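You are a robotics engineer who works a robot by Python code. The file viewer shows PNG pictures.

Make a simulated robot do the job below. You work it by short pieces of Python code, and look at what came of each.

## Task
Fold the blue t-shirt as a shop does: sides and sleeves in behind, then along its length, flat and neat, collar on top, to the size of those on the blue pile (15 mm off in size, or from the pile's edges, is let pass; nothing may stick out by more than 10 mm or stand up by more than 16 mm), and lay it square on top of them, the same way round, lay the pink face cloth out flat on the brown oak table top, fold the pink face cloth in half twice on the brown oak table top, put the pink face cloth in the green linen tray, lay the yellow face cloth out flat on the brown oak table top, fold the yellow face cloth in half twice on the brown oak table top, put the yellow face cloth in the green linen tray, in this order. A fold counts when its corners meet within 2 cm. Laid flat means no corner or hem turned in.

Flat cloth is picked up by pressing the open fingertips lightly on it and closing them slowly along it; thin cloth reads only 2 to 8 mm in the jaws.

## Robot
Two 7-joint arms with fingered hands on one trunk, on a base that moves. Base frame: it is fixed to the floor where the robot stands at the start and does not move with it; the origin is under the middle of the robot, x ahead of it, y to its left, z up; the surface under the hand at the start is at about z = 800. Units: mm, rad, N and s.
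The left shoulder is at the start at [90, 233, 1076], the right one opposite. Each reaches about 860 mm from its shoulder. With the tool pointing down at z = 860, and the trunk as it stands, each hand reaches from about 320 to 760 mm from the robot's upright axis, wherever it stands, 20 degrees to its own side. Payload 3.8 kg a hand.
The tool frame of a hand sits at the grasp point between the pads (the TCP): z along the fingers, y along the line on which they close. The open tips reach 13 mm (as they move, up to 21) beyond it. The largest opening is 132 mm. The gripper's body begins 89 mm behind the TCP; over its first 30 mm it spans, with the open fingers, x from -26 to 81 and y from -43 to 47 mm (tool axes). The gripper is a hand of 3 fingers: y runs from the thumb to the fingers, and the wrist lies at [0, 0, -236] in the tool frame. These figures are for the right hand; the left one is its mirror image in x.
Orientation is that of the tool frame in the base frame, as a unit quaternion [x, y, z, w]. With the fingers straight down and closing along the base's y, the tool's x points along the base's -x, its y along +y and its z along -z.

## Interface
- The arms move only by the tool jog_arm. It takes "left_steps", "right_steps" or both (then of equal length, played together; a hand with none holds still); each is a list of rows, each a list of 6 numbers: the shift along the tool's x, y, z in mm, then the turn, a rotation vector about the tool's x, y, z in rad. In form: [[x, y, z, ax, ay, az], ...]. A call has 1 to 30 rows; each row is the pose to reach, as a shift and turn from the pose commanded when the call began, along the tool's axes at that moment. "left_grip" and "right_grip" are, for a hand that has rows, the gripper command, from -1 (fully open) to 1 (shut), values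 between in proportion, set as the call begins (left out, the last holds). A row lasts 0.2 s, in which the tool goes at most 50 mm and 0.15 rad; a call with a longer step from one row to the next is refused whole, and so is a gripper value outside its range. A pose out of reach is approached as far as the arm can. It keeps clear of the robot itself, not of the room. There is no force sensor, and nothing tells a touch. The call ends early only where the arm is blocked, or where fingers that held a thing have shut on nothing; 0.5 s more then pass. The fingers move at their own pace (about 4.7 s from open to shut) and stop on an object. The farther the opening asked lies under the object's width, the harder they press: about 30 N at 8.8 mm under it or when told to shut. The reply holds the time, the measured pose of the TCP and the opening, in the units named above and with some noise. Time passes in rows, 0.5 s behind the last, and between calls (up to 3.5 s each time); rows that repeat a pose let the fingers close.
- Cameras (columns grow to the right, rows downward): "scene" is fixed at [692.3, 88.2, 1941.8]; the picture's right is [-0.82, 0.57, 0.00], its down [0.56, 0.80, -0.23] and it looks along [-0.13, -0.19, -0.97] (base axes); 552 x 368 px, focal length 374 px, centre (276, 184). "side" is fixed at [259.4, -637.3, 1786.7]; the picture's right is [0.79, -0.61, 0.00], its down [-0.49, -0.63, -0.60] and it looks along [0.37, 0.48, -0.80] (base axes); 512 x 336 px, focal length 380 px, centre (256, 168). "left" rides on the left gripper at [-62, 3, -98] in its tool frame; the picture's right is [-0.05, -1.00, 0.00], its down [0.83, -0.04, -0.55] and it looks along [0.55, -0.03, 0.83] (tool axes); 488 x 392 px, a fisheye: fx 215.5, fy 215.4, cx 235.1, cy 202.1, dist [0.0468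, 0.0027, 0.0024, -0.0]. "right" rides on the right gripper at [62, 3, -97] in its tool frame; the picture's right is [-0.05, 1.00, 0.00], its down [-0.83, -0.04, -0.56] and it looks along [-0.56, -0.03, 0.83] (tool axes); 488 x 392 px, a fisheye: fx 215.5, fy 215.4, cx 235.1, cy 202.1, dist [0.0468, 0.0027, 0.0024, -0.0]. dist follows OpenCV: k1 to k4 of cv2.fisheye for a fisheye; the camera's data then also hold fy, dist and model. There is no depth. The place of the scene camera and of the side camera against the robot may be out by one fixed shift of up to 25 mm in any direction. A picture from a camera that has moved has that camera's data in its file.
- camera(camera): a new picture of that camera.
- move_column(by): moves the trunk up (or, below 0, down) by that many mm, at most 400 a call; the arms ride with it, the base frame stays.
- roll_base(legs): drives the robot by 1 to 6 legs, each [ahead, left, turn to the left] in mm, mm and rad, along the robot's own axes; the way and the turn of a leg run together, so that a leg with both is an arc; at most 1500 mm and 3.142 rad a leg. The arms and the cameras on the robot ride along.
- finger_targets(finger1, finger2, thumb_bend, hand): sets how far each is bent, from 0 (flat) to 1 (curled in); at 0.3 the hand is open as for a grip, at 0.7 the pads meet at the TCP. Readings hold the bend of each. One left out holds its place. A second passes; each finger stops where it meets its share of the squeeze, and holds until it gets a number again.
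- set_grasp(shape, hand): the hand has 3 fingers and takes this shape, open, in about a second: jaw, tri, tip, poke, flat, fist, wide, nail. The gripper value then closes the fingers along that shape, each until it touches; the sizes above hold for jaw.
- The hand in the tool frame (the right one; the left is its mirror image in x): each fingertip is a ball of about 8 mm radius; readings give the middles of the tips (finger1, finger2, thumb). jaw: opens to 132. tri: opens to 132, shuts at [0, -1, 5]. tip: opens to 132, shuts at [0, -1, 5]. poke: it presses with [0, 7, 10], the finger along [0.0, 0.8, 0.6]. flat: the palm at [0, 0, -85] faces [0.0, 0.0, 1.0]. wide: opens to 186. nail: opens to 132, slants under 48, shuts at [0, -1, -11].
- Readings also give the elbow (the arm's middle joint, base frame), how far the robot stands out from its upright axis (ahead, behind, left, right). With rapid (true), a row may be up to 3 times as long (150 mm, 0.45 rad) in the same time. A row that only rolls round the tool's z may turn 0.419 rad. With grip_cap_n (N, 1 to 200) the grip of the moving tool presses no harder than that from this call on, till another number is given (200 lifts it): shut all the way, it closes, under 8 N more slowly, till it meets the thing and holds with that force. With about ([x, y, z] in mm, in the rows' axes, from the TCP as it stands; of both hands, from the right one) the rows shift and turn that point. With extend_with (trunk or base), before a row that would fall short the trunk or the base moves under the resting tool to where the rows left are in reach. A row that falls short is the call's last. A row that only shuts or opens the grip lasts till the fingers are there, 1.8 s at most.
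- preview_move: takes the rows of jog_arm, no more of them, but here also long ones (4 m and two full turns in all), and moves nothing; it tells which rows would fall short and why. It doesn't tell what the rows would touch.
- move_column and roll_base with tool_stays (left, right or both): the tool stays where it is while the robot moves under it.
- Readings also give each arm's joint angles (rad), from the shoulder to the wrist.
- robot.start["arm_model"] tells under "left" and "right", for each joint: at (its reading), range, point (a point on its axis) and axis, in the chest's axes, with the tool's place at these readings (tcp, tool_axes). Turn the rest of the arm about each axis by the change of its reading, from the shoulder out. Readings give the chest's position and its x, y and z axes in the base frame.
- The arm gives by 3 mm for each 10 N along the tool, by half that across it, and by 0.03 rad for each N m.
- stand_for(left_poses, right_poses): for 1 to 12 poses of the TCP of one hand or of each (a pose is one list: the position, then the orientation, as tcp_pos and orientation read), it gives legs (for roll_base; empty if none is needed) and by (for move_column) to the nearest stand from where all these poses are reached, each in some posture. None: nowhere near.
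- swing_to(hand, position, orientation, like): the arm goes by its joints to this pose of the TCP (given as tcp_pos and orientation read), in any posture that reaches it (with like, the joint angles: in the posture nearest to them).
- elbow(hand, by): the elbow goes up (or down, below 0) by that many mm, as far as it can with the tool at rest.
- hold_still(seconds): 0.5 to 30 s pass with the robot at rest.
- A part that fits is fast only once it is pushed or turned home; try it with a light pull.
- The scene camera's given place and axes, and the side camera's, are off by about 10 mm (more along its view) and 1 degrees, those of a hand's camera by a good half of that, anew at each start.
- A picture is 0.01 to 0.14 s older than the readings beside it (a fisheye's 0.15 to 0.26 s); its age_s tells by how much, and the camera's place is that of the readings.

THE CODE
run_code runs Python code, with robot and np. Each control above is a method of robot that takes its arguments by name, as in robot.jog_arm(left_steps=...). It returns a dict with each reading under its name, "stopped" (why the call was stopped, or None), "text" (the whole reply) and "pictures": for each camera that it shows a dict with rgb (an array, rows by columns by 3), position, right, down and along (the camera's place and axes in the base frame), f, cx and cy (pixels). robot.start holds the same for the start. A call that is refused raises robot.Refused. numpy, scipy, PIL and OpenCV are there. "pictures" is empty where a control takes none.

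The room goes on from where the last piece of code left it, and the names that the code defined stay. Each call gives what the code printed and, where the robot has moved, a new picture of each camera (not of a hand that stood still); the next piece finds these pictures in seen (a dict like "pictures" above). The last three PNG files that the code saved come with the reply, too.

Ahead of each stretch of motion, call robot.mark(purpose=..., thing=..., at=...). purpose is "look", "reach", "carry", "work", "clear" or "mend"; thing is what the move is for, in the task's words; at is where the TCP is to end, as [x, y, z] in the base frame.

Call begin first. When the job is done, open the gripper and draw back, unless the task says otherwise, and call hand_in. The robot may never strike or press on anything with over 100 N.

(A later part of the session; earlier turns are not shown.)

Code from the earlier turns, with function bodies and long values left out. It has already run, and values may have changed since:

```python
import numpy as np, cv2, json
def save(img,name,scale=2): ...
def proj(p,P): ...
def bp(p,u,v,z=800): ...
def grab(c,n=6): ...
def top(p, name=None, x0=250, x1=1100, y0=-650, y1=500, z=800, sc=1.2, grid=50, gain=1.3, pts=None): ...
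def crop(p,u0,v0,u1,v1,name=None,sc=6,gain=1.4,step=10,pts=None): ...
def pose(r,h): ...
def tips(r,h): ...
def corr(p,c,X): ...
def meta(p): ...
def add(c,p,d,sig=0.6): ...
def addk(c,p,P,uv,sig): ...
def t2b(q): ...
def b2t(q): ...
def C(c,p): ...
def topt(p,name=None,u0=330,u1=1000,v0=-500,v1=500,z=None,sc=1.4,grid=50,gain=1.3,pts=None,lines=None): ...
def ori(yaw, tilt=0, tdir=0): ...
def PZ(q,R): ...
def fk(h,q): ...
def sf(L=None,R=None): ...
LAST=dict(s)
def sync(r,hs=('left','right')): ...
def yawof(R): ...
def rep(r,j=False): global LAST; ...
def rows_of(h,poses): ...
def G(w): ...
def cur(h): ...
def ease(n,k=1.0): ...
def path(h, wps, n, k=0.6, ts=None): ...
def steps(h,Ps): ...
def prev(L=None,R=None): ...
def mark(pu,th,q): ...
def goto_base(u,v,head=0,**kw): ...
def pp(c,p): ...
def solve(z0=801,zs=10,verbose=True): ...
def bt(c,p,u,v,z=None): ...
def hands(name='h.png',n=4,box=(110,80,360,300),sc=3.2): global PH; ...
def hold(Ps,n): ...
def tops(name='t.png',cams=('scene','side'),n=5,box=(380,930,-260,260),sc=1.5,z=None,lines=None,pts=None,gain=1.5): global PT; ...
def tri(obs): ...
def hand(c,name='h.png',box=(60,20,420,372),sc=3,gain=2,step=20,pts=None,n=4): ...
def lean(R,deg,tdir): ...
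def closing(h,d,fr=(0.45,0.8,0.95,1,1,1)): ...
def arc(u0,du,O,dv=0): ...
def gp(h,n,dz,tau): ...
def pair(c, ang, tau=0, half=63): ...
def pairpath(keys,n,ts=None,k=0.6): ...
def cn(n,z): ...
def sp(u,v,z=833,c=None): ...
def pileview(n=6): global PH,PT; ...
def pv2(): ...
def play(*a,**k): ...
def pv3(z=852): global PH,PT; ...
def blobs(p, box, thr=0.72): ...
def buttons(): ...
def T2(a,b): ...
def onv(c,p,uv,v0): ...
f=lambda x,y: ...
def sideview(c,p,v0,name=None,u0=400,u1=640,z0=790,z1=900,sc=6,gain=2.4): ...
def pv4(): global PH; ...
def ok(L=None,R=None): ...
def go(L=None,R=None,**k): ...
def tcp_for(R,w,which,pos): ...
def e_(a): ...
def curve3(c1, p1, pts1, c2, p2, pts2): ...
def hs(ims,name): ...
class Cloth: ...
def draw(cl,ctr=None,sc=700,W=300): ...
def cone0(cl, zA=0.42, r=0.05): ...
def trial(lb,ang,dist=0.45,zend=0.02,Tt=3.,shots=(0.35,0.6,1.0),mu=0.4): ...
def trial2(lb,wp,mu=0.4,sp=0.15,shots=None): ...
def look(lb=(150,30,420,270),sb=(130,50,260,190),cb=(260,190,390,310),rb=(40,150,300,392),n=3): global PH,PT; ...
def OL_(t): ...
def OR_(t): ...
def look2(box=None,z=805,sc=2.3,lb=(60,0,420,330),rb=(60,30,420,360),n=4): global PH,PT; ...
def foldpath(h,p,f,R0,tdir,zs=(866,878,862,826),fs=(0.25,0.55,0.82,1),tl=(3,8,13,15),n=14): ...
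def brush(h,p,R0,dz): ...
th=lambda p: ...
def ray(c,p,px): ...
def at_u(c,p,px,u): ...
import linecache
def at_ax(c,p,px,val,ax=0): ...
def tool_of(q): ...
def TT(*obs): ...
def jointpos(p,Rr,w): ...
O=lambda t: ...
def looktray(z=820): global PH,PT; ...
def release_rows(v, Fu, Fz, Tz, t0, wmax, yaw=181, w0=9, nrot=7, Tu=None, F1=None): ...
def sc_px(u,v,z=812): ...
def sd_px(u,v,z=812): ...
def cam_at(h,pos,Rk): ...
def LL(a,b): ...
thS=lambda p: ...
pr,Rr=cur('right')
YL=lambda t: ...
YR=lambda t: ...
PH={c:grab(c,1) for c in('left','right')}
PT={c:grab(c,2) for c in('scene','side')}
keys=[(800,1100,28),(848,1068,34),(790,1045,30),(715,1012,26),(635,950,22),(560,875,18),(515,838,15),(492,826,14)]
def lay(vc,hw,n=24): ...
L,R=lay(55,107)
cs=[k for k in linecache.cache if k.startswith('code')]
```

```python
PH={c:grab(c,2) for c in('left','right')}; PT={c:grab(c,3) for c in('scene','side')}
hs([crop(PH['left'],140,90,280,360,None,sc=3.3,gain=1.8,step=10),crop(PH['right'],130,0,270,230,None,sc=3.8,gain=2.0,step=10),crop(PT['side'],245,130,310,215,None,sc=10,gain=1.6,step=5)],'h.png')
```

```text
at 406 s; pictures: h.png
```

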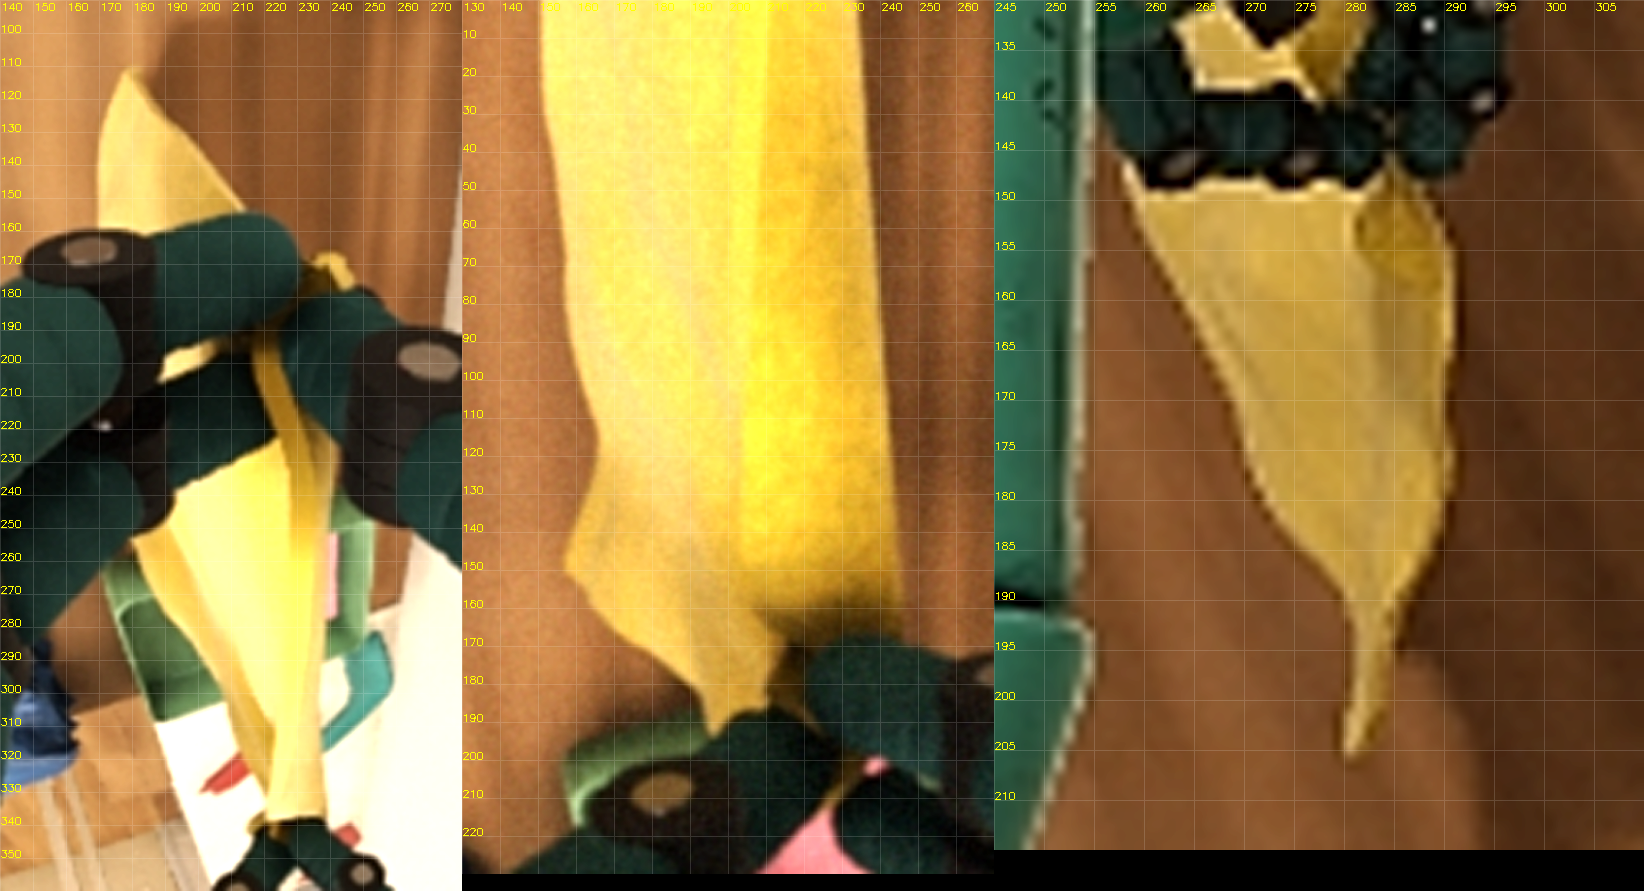

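```python
print(TT(('right',(155,150)),('side',(280.7,206))).round(0))
ts=[0,3,6,8.5,11,14,17,19,21]
dR=[(0,4),(0,8),(0,8),(-1,7),(-4,5),(-7,3),(-9,0),(-10,-2)]
L=path('left',[((u,55+107,z),YL(t)) for u,z,t in keys],26,ts=ts,k=0.3)
R=path('right',[((u+a,55-107,z+b),YR(t)) for (u,z,t),(a,b) in zip(keys,dR)],26,ts=ts,k=0.3)
mark('work','lay the yellow face cloth out flat',R[-1][0])
r=go(L,R)
look2(box=(420,800,-130,240),z=805,sc=2.4,lb=(60,30,420,360),rb=(60,0,420,330),n=3)
```

```text
[698. -82. 887.]
left uvz [490.8 160.1 826.2] err [-1.2 -1.9  0.2] rot err 0.004 yaw 177.9 w 0.0 tips y [ 6.2  6.4 -7. ] z [5.6 6.5 4.8]
right uvz [481.  -52.1 824.8] err [-1.  -0.1  0.8] rot err 0.006 yaw 1.8 w 0.0 tips y [ 5.4  6.  -8.9] z [4.8 5.7 4.7]
t 411.5 base [99.2 51.4] head 0.4 chest [ 141.2   53.8 1068.5]
at 411 s; pictures: scene, right, left, side, h.png, t.png
```

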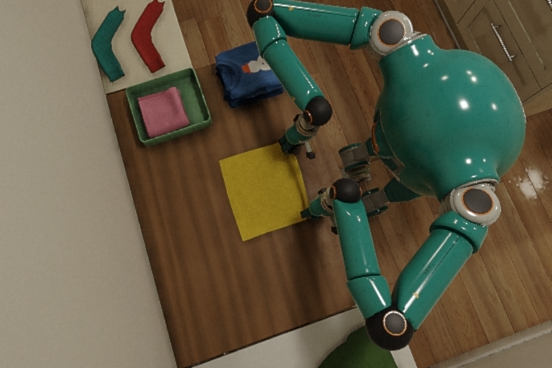

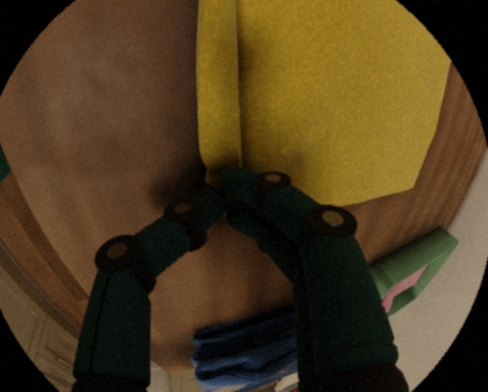

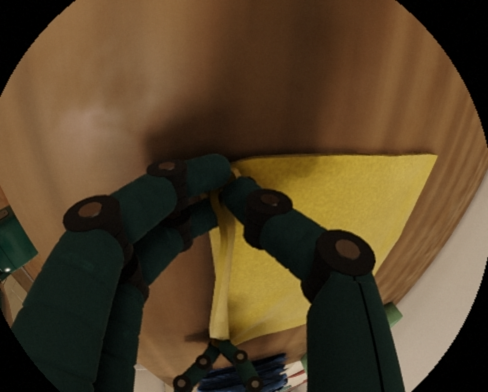

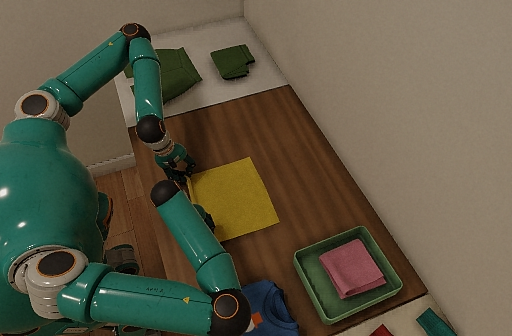

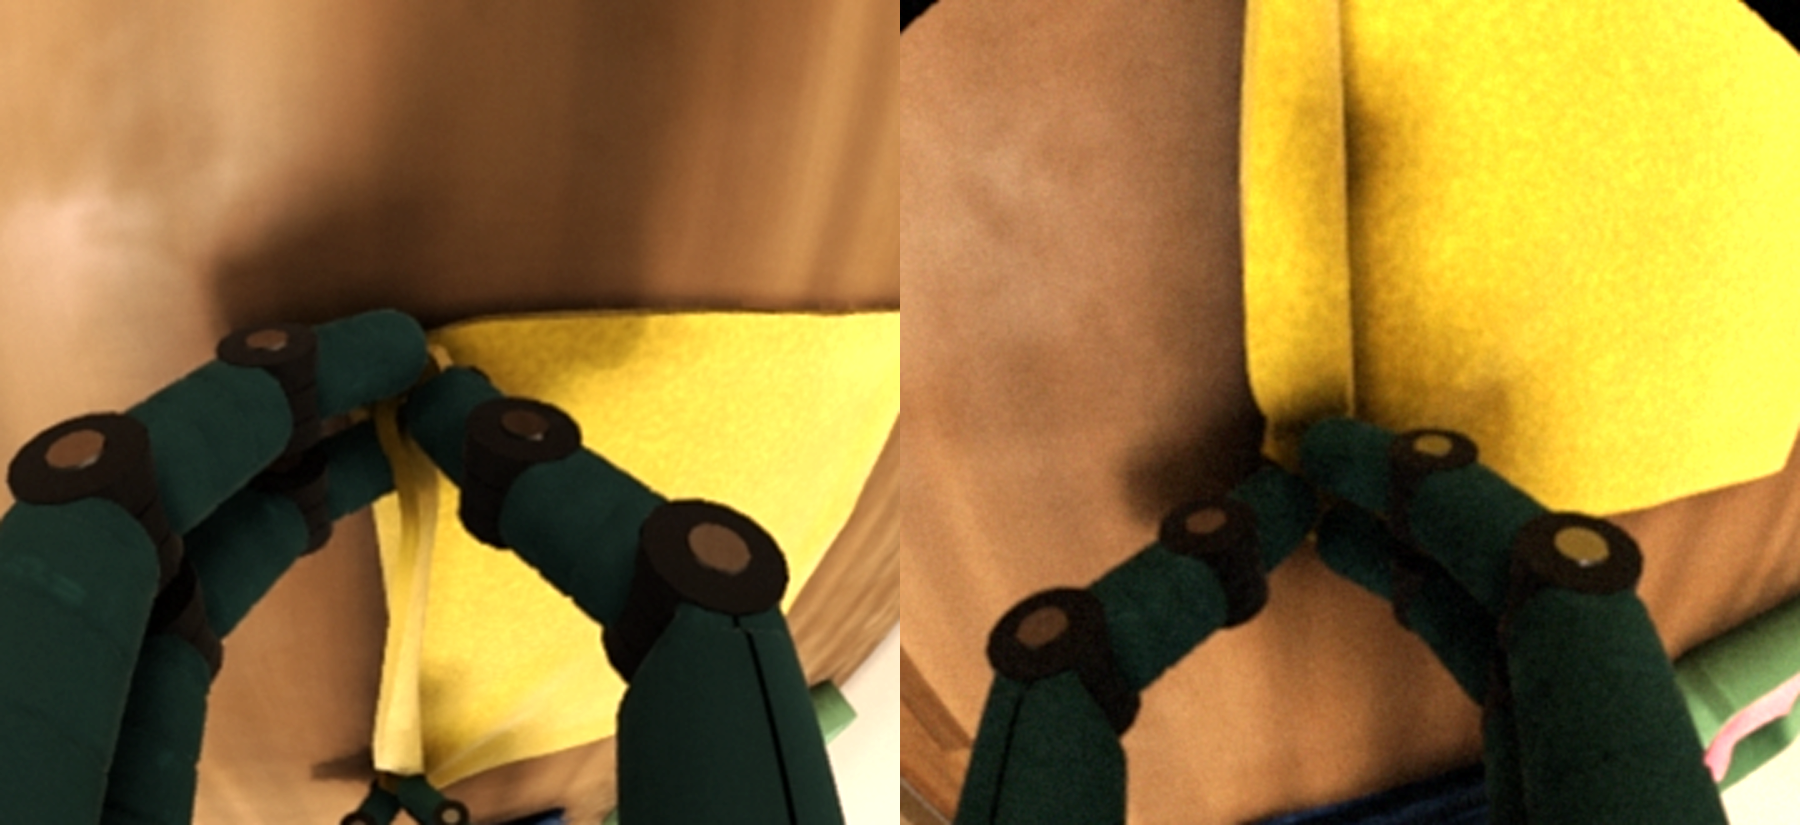

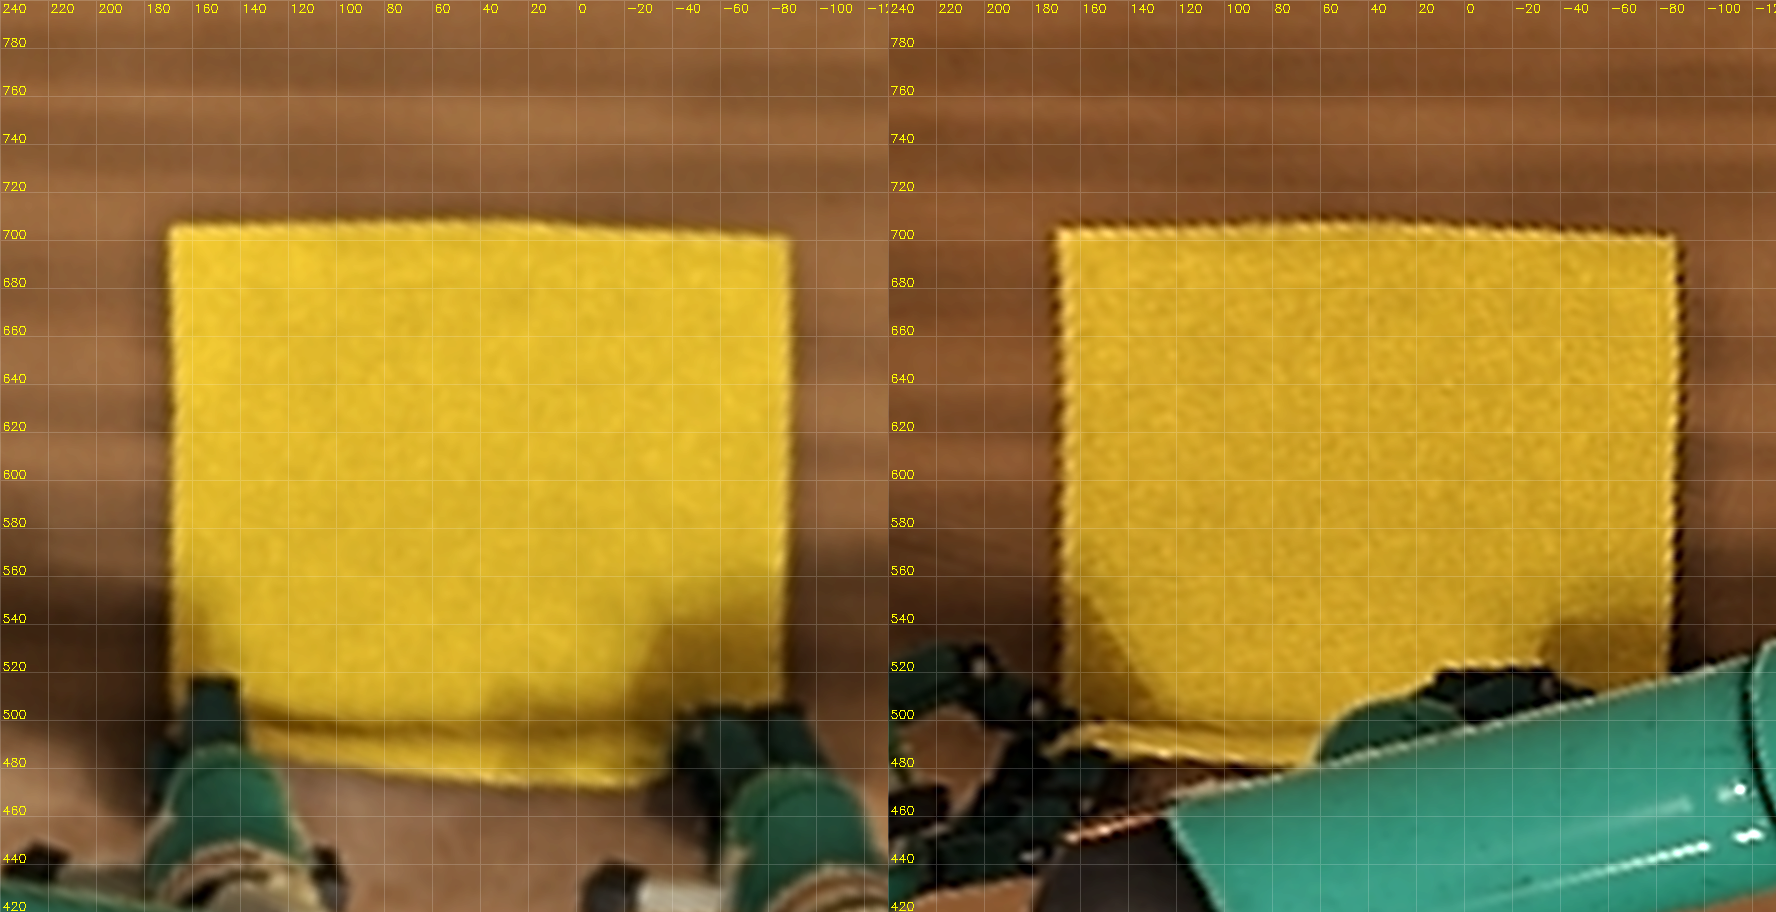

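```python
L=path('left',[((478,163,826),YL(7)),((464,164,823),YL(0))],8,k=0.3)
R=path('right',[((468,-55,824),YR(7)),((455,-57,821.5),YR(0))],8,k=0.3)
mark('clear','let go of the yellow face cloth',R[-1][0])
r=go(L,R,wl=38,wr=38)
look2(box=(400,760,-130,240),z=805,sc=2.4,lb=(60,30,420,360),rb=(60,0,420,330),n=3)
```

```text
left uvz [463.2 162.5 823.6] err [-0.8 -1.5  0.6] rot err 0.003 yaw 178.1 w 38.6 tips y [ 27.8  27.1 -28.1] z [5.6 5.4 3.5]
right uvz [453.8 -57.7 822.3] err [-1.2 -0.7  0.8] rot err 0.004 yaw 2.0 w 38.4 tips y [ 26.7  26.7 -27.7] z [5.  5.2 3.7]
t 414.1 base [99.2 51.4] head 0.4 chest [ 141.2   53.8 1068.7]
at 414 s; pictures: scene, right, left, side, h.png, t.png
```

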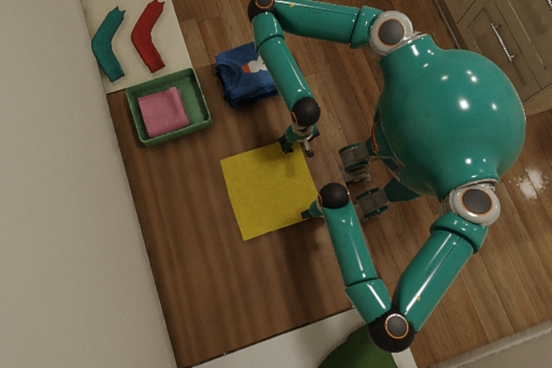

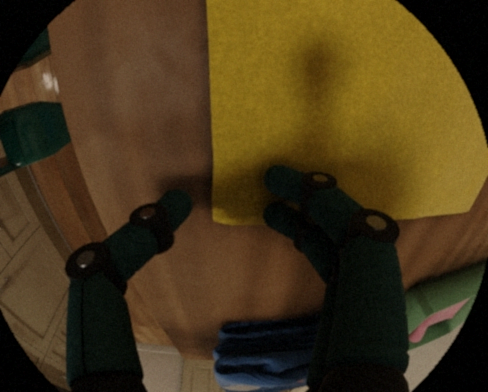

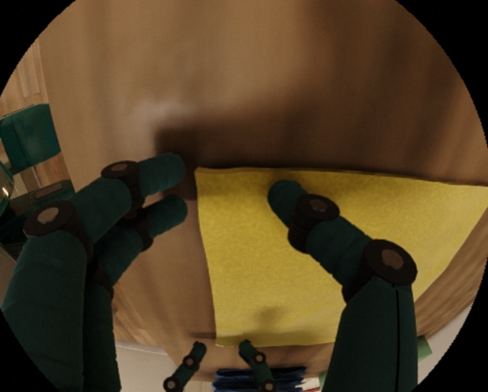

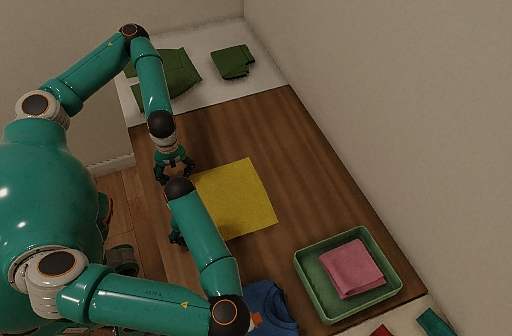

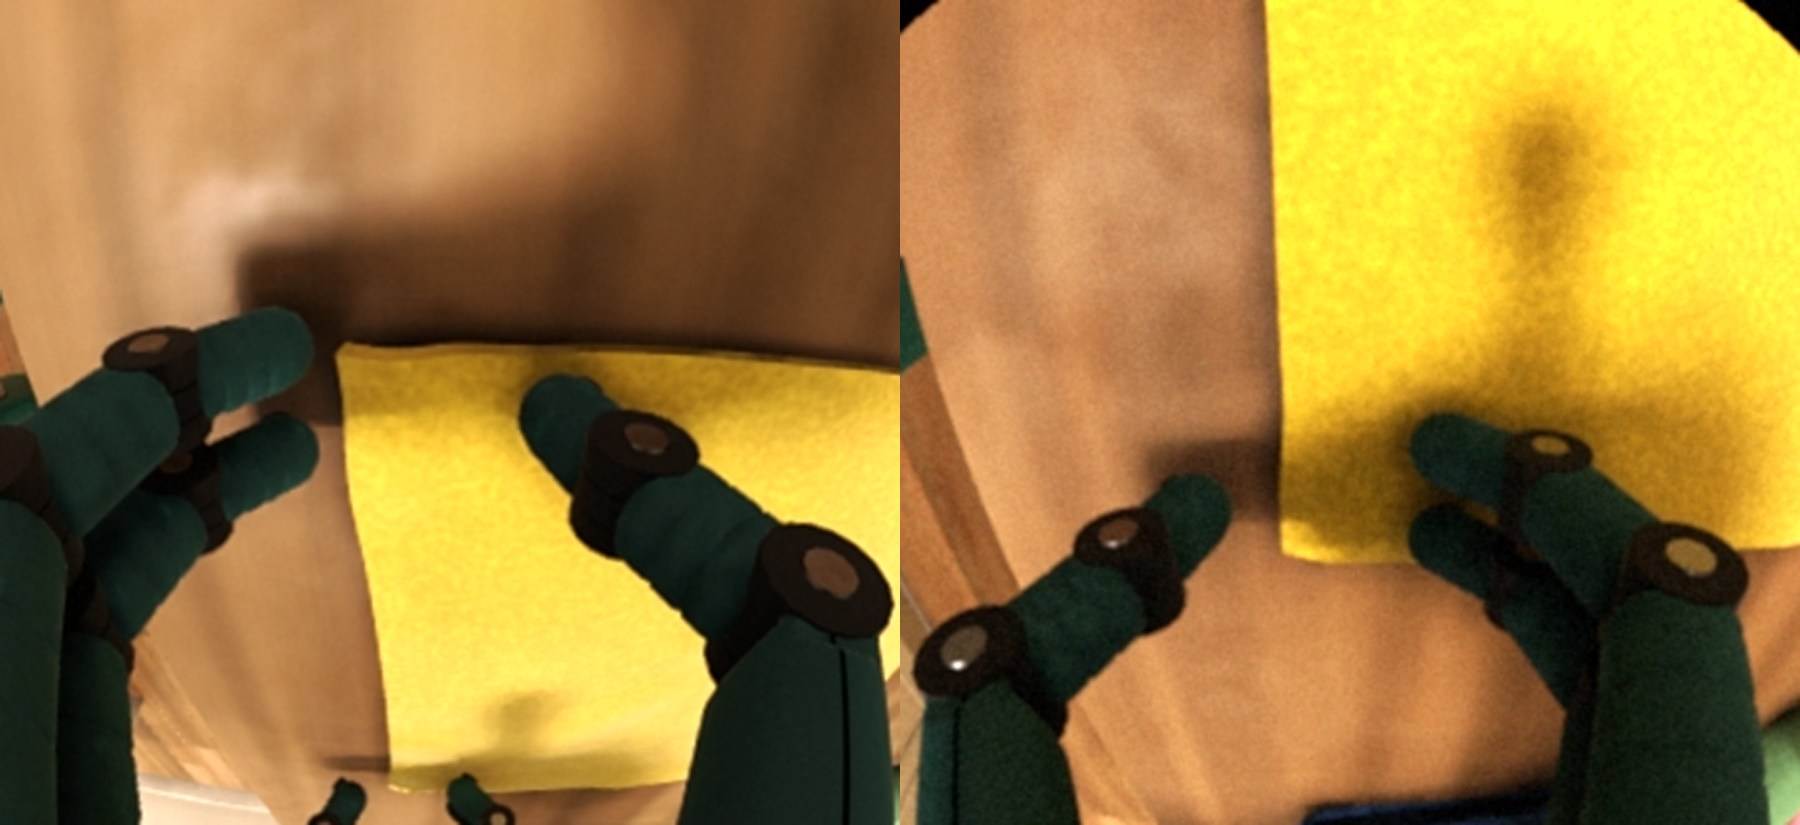

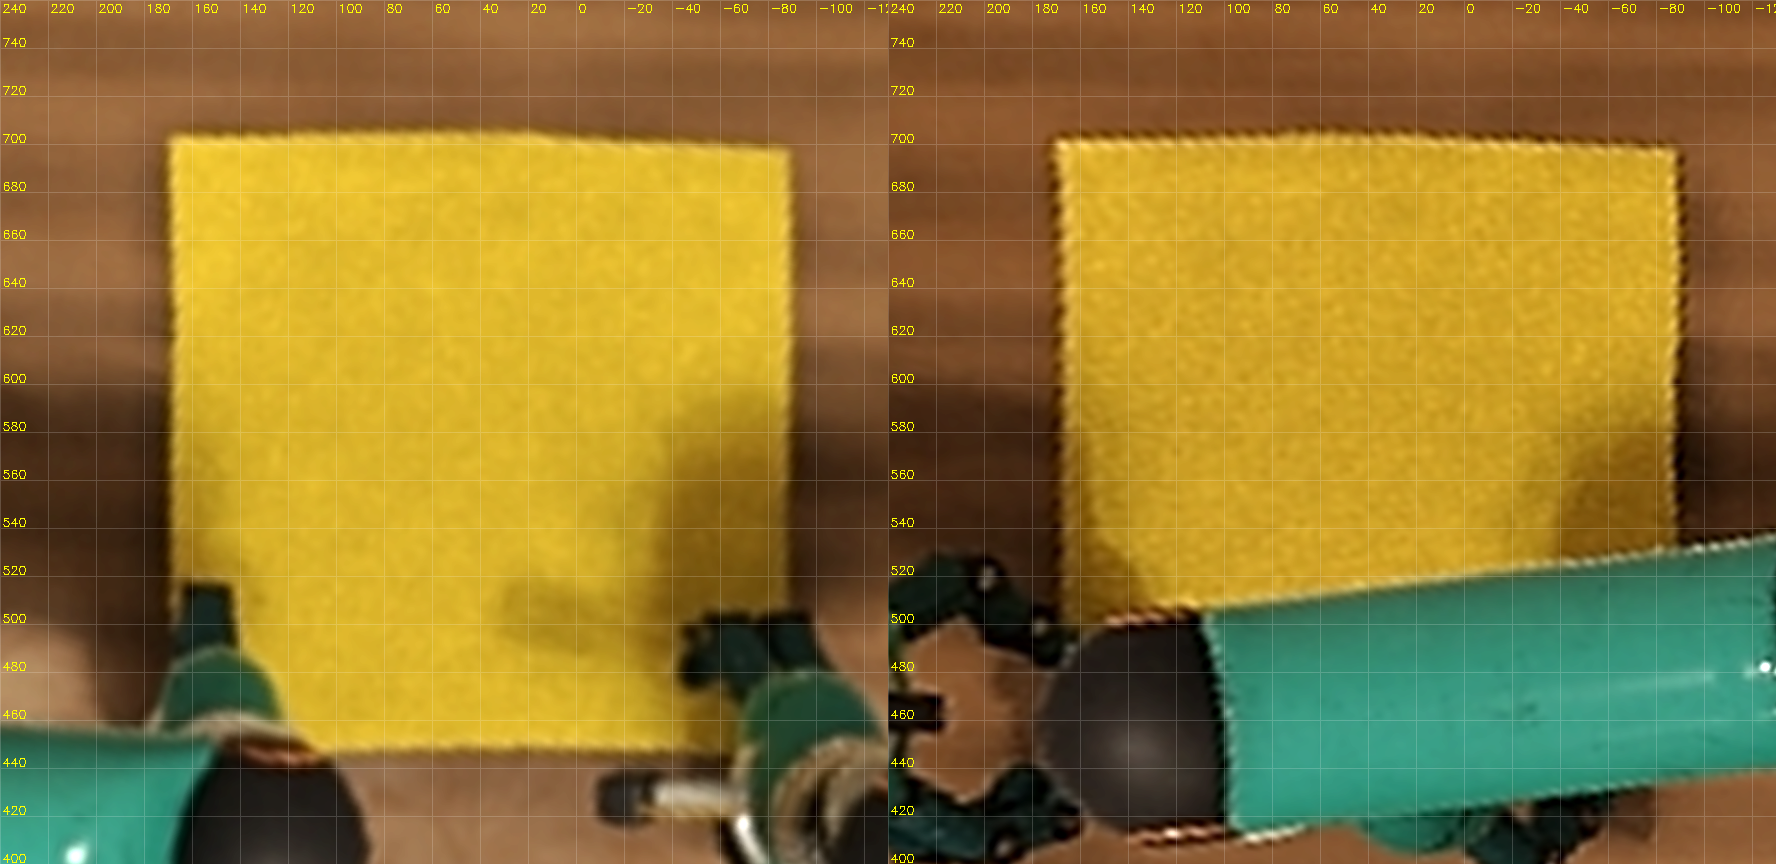

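```python
A_=bt('left',PH['left'],195.5,170,804); D_=bt('right',PH['right'],213,220.5,803)
print('A',A_.round(1),'D',D_.round(1),'D from left',bt('left',PH['left'],216.5,345,804).round(1),'C from right',bt('right',PH['right'],468,211,803).round(1))
for px in((199,210),(205,270),(260,171),(400,178)): print('L',px,bt('left',PH['left'],*px,804).round(1))
for px in((212,170),(209,60),(207,5),(260,224),(420,216)): print('R',px,bt('right',PH['right'],*px,803).round(1))
B_=np.array([703,170.5,0]); C_=np.array([697,-88.5,0])
ea=e_(-0.5); eb=e_(89.5)
gL=A_+ea*(4+27)-eb*21; gL[2]=814.2; gR=D_+ea*(4+27)+eb*21; gR[2]=812.5; print(gL,gR)
RL=lean(ori(179.5),-1,0); RR=lean(ori(-0.5),1,0)
L=path('left',[(cur('left')[0]+[2,-2,16],None),(gL+[-2,0,32],RL)],5); R=path('right',[(cur('right')[0]+[2,-1,16],None),(gR+[-2,0,32],RR)],5)
mark('clear','leave the yellow face cloth lying flat',L[-1][0])
r=go(L,R)
r=robot.hold_still(seconds=1.2)
look2(box=(400,760,-130,240),z=804,sc=2.4,lb=(60,30,488,360),rb=(60,0,488,330),n=4)
```

```text
A [445.8 167.9 804. ] D [441.4 -82.9 803. ] D from left [446.2 -86.5 804. ] C from right [693.  -86.5 803. ]
L (199, 210) [445.8 141.3 804. ]
L (205, 270) [445.3  84.  804. ]
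L (260, 171) [480.6 167.8 804. ]
L (400, 178) [573.7 168.3 804. ]
R (212, 170) [443.7 -46.2 803. ]
R (209, 60) [445.7  13.1 803. ]
R (207, 5) [445.9  40.6 803. ]
R (260, 224) [472.9 -86.9 803. ]
R (420, 216) [614.4 -87.6 803. ]
[476.6 146.6 814.2] [472.6 -62.2 812.5]
left uvz [474.5 145.2 847.3] err [-0.2 -1.4  1.1] rot err 0.005 yaw 179.5 w 38.6 tips y [ 27.8  27.1 -28.1] z [5.6 5.4 3.5]
right uvz [469.5 -63.  845.3] err [-1.1 -0.8  0.8] rot err 0.005 yaw -0.8 w 38.4 tips y [ 26.7  26.7 -27.7] z [5.  5.2 3.7]
t 415.6 base [99.2 51.4] head 0.4 chest [ 141.2   53.8 1068.7]
at 417 s; pictures: scene, right, left, side, t.png
```

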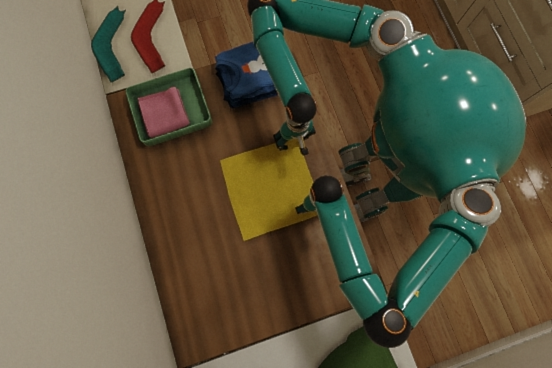

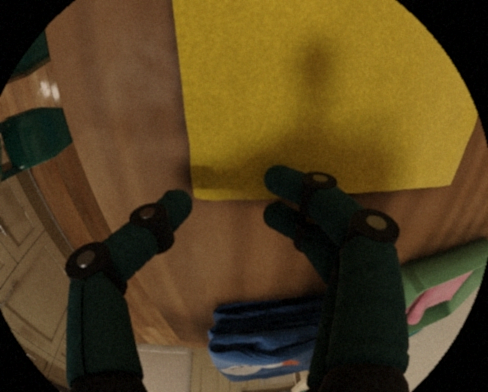

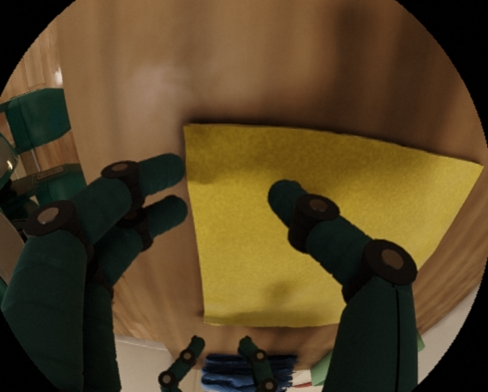

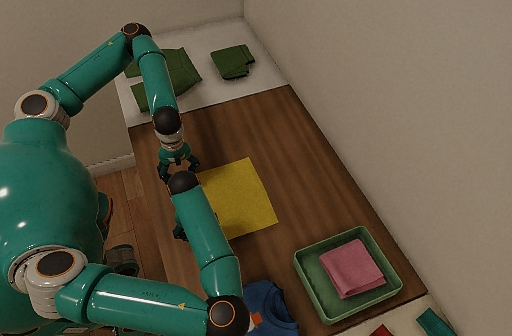

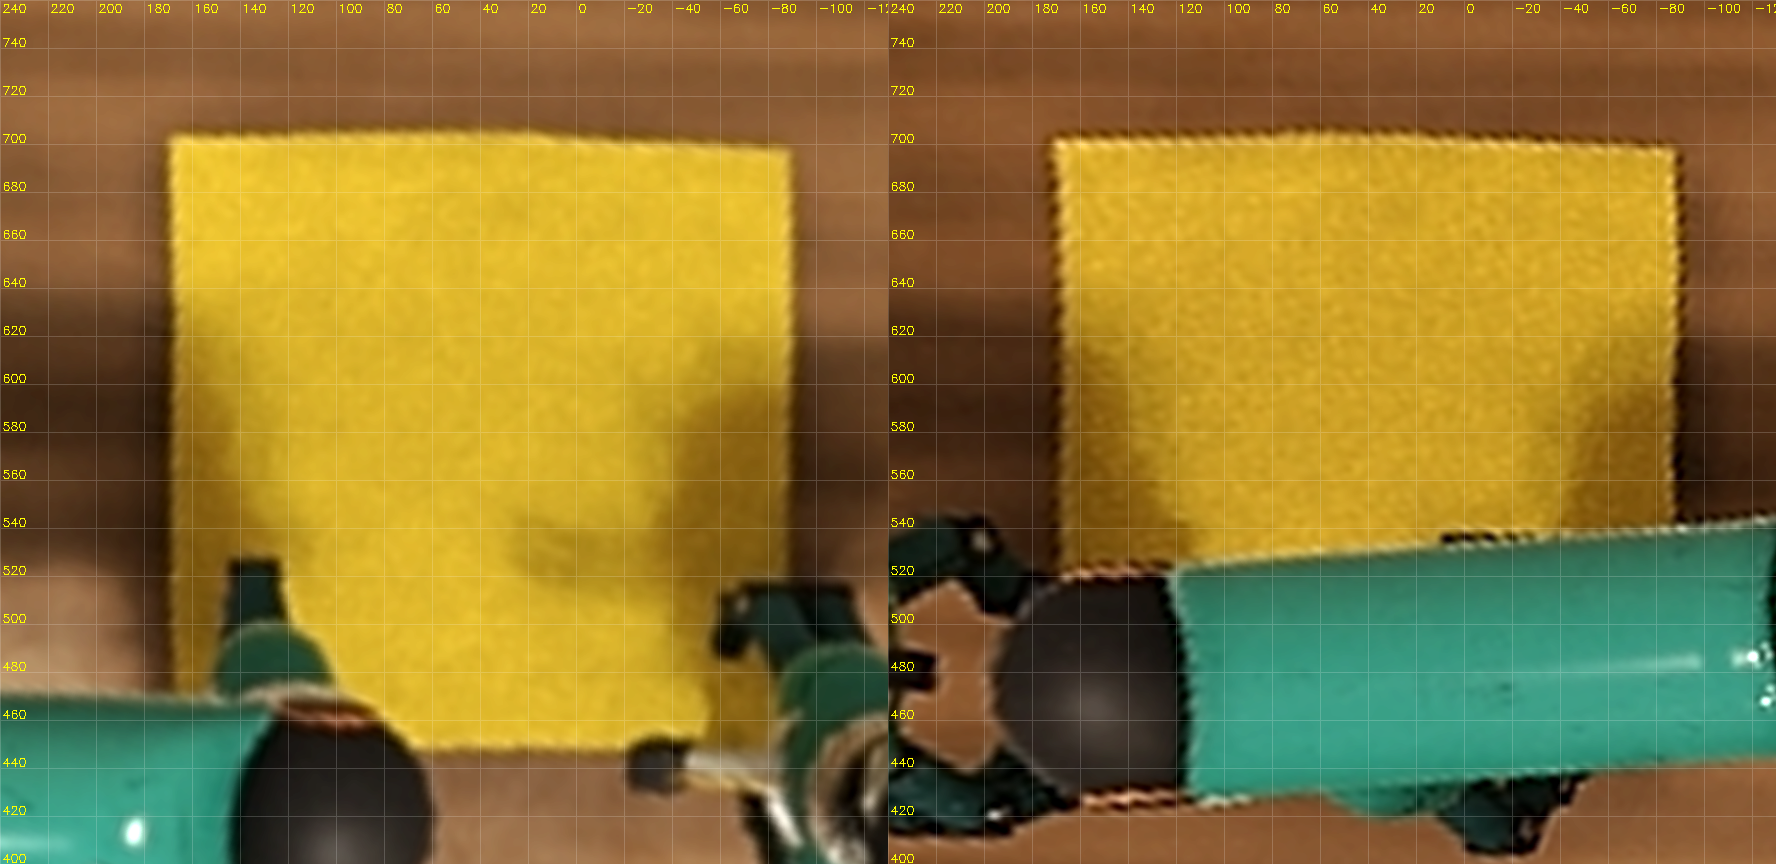

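```python
print(bt('left',PH['left'],184,126,804).round(1),bt('right',PH['right'],193.5,198,803).round(1),'far: B',bt('left',PH['left'],483,168,804).round(1),'C',bt('right',PH['right'],452,185,803).round(1))
RL=lean(ori(179.5),-1.7,0); RR=lean(ori(-0.5),1.2,0)
gL=np.array([477,147.5,813.6]); gR=np.array([475,-64.5,812.5])
L=hold(path('left',[(gL+[-1,0,14],RL),(gL,RL)],5),1); R=hold(path('right',[(gR+[-1,0,14],RR),(gR,RR)],5),1)
mark('reach','near corners of the yellow face cloth',gL)
r=go(L,R)
hands(box=(110,80,360,300),sc=3.4)
```

```text
[445.7 168.5 804. ] [440.2 -83.2 803. ] far: B [717.  167.6 804. ] C [697.7 -87.  803. ]
left uvz [477.1 146.  816.1] err [ 0.1 -1.5  2.5] rot err 0.004 yaw 179.4 w 38.8 tips y [ 27.8  27.1 -28.1] z [5.6 5.4 3.5]
right uvz [473.  -65.5 814.1] err [-2.  -1.   1.6] rot err 0.003 yaw -0.6 w 38.6 tips y [ 26.7  26.7 -27.7] z [5.  5.2 3.7]
t 418.0 base [99.2 51.4] head 0.4 chest [ 140.9   53.9 1067.3]
at 418 s; pictures: scene, right, left, side, h.png
```

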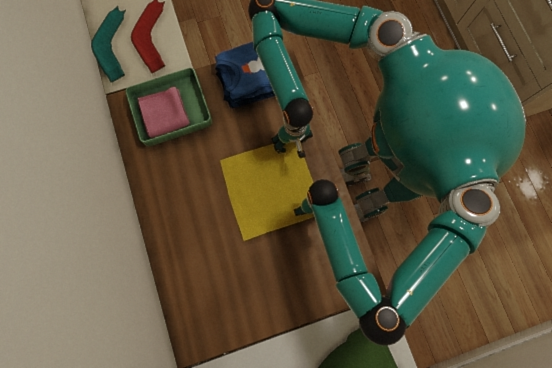

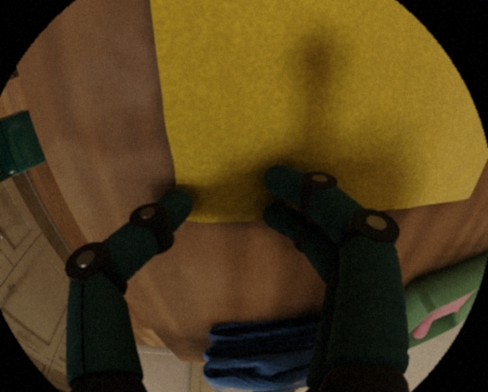

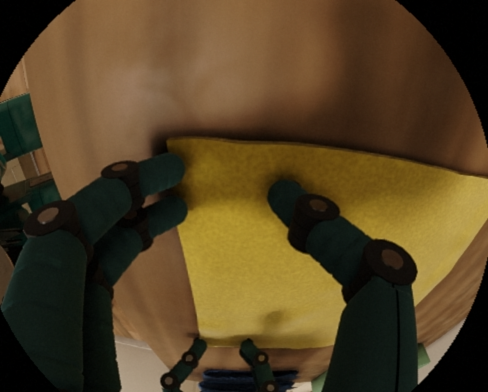

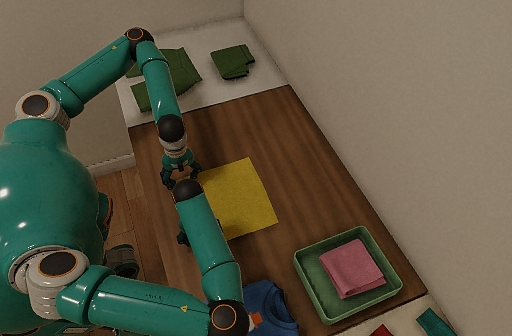

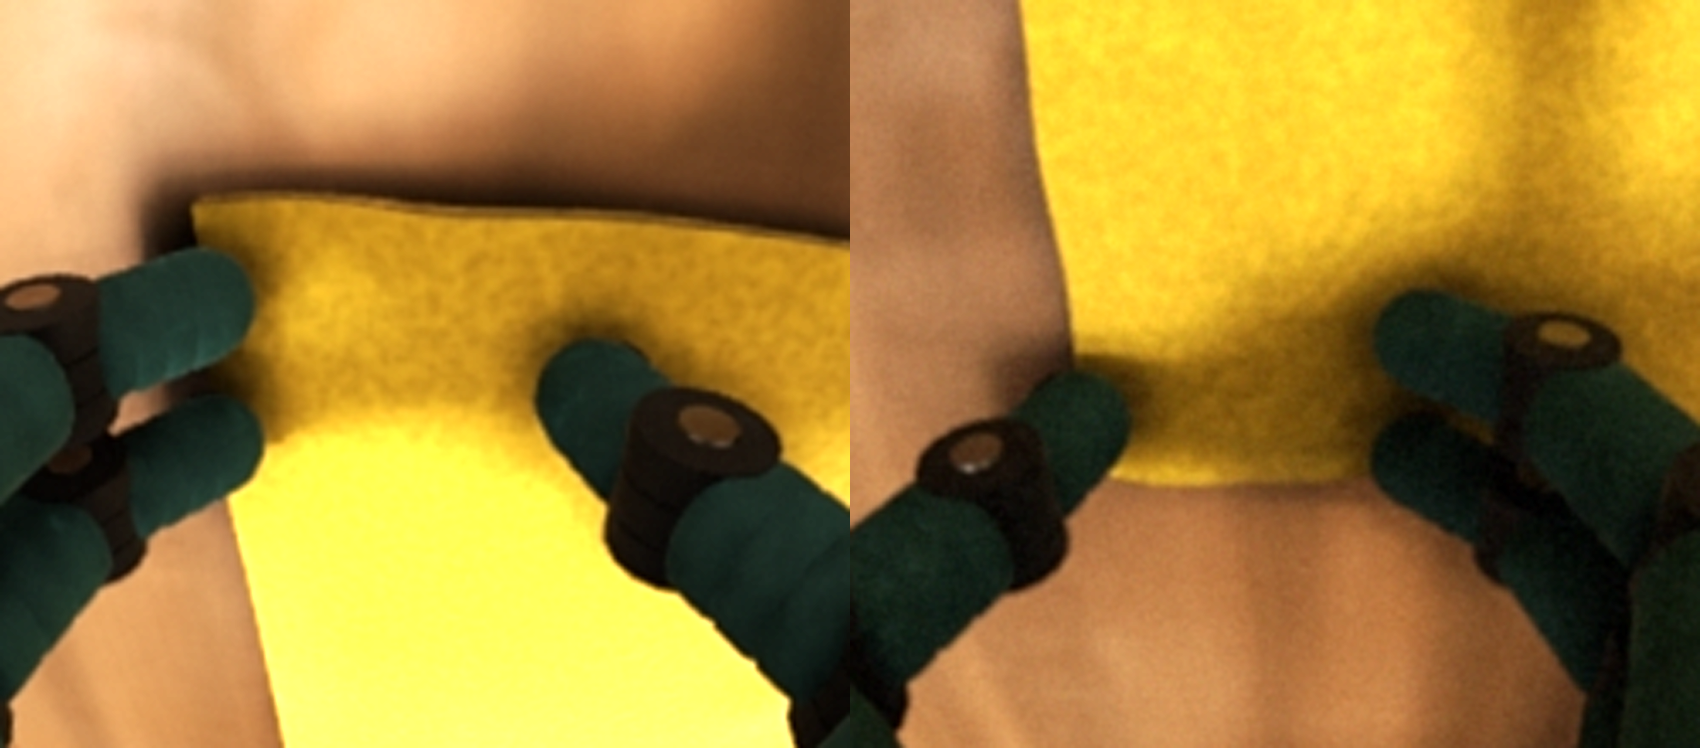

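```python
fr=(0.25,0.5,0.72,0.9,1,1,1,1)
L=closing('left',18*ea,fr=fr); pr,Rr=cur('right'); R=[(pr+18.5*ea*f+[0,0,-0.8],Rr) for f in fr]
mark('work','yellow face cloth first fold',(495,147,840))
r=go(L,R,wl=0,wr=0,grip_cap_n=12)
hands('a.png',box=(110,80,360,300),sc=3.4)
tl=LAST['left_fingertips']; tr=LAST['right_fingertips']
gap=lambda t:(t[0][1]+t[1][1])/2-t[2][1]
print(gap(tl),gap(tr))
if gap(tl)>14.5 and gap(tr)>14.5:
    pL,pR=cur('left')[0],cur('right')[0]
    L=path('left',[(pL+[0,0,27],None)],3); R=path('right',[(pR+[0,0,29],None)],3)
    r=go(L,R)
    look2(box=(420,760,-130,240),z=804,sc=2.4,lb=(60,30,488,360),rb=(60,0,488,330),n=3)
```

```text
left uvz [494.7 145.8 817. ] err [-0.3 -1.5  3.4] rot err 0.004 yaw 179.4 w 0.0 tips y [  6.6   8.3 -10.4] z [5.9 6.3 5.6]
right uvz [492.8 -64.8 814.7] err [-0.7 -0.1  3. ] rot err 0.005 yaw -0.7 w 1.3 tips y [  5.1   4.  -16.1] z [5.7 5.7 5. ]
t 420.1 base [99.2 51.4] head 0.4 chest [ 140.8   53.9 1067.2]
17.85 20.650000000000002
left uvz [494.7 146.2 841.5] err [-0.3 -1.1  0.9] rot err 0.003 yaw 179.5 w 0.0 tips y [ 8.1  7.6 -9.7] z [6.4 4.5 4.9]
right uvz [492.3 -65.2 841.3] err [-1.2 -0.6  0.6] rot err 0.003 yaw -0.6 w 1.1 tips y [  3.9   4.  -14.4] z [4.9 5.7 3.7]
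t 421.4 base [99.2 51.4] head 0.4 chest [ 141.4   54.  1067.1]
at 421 s; pictures: scene, right, left, side, a.png, t.png
```

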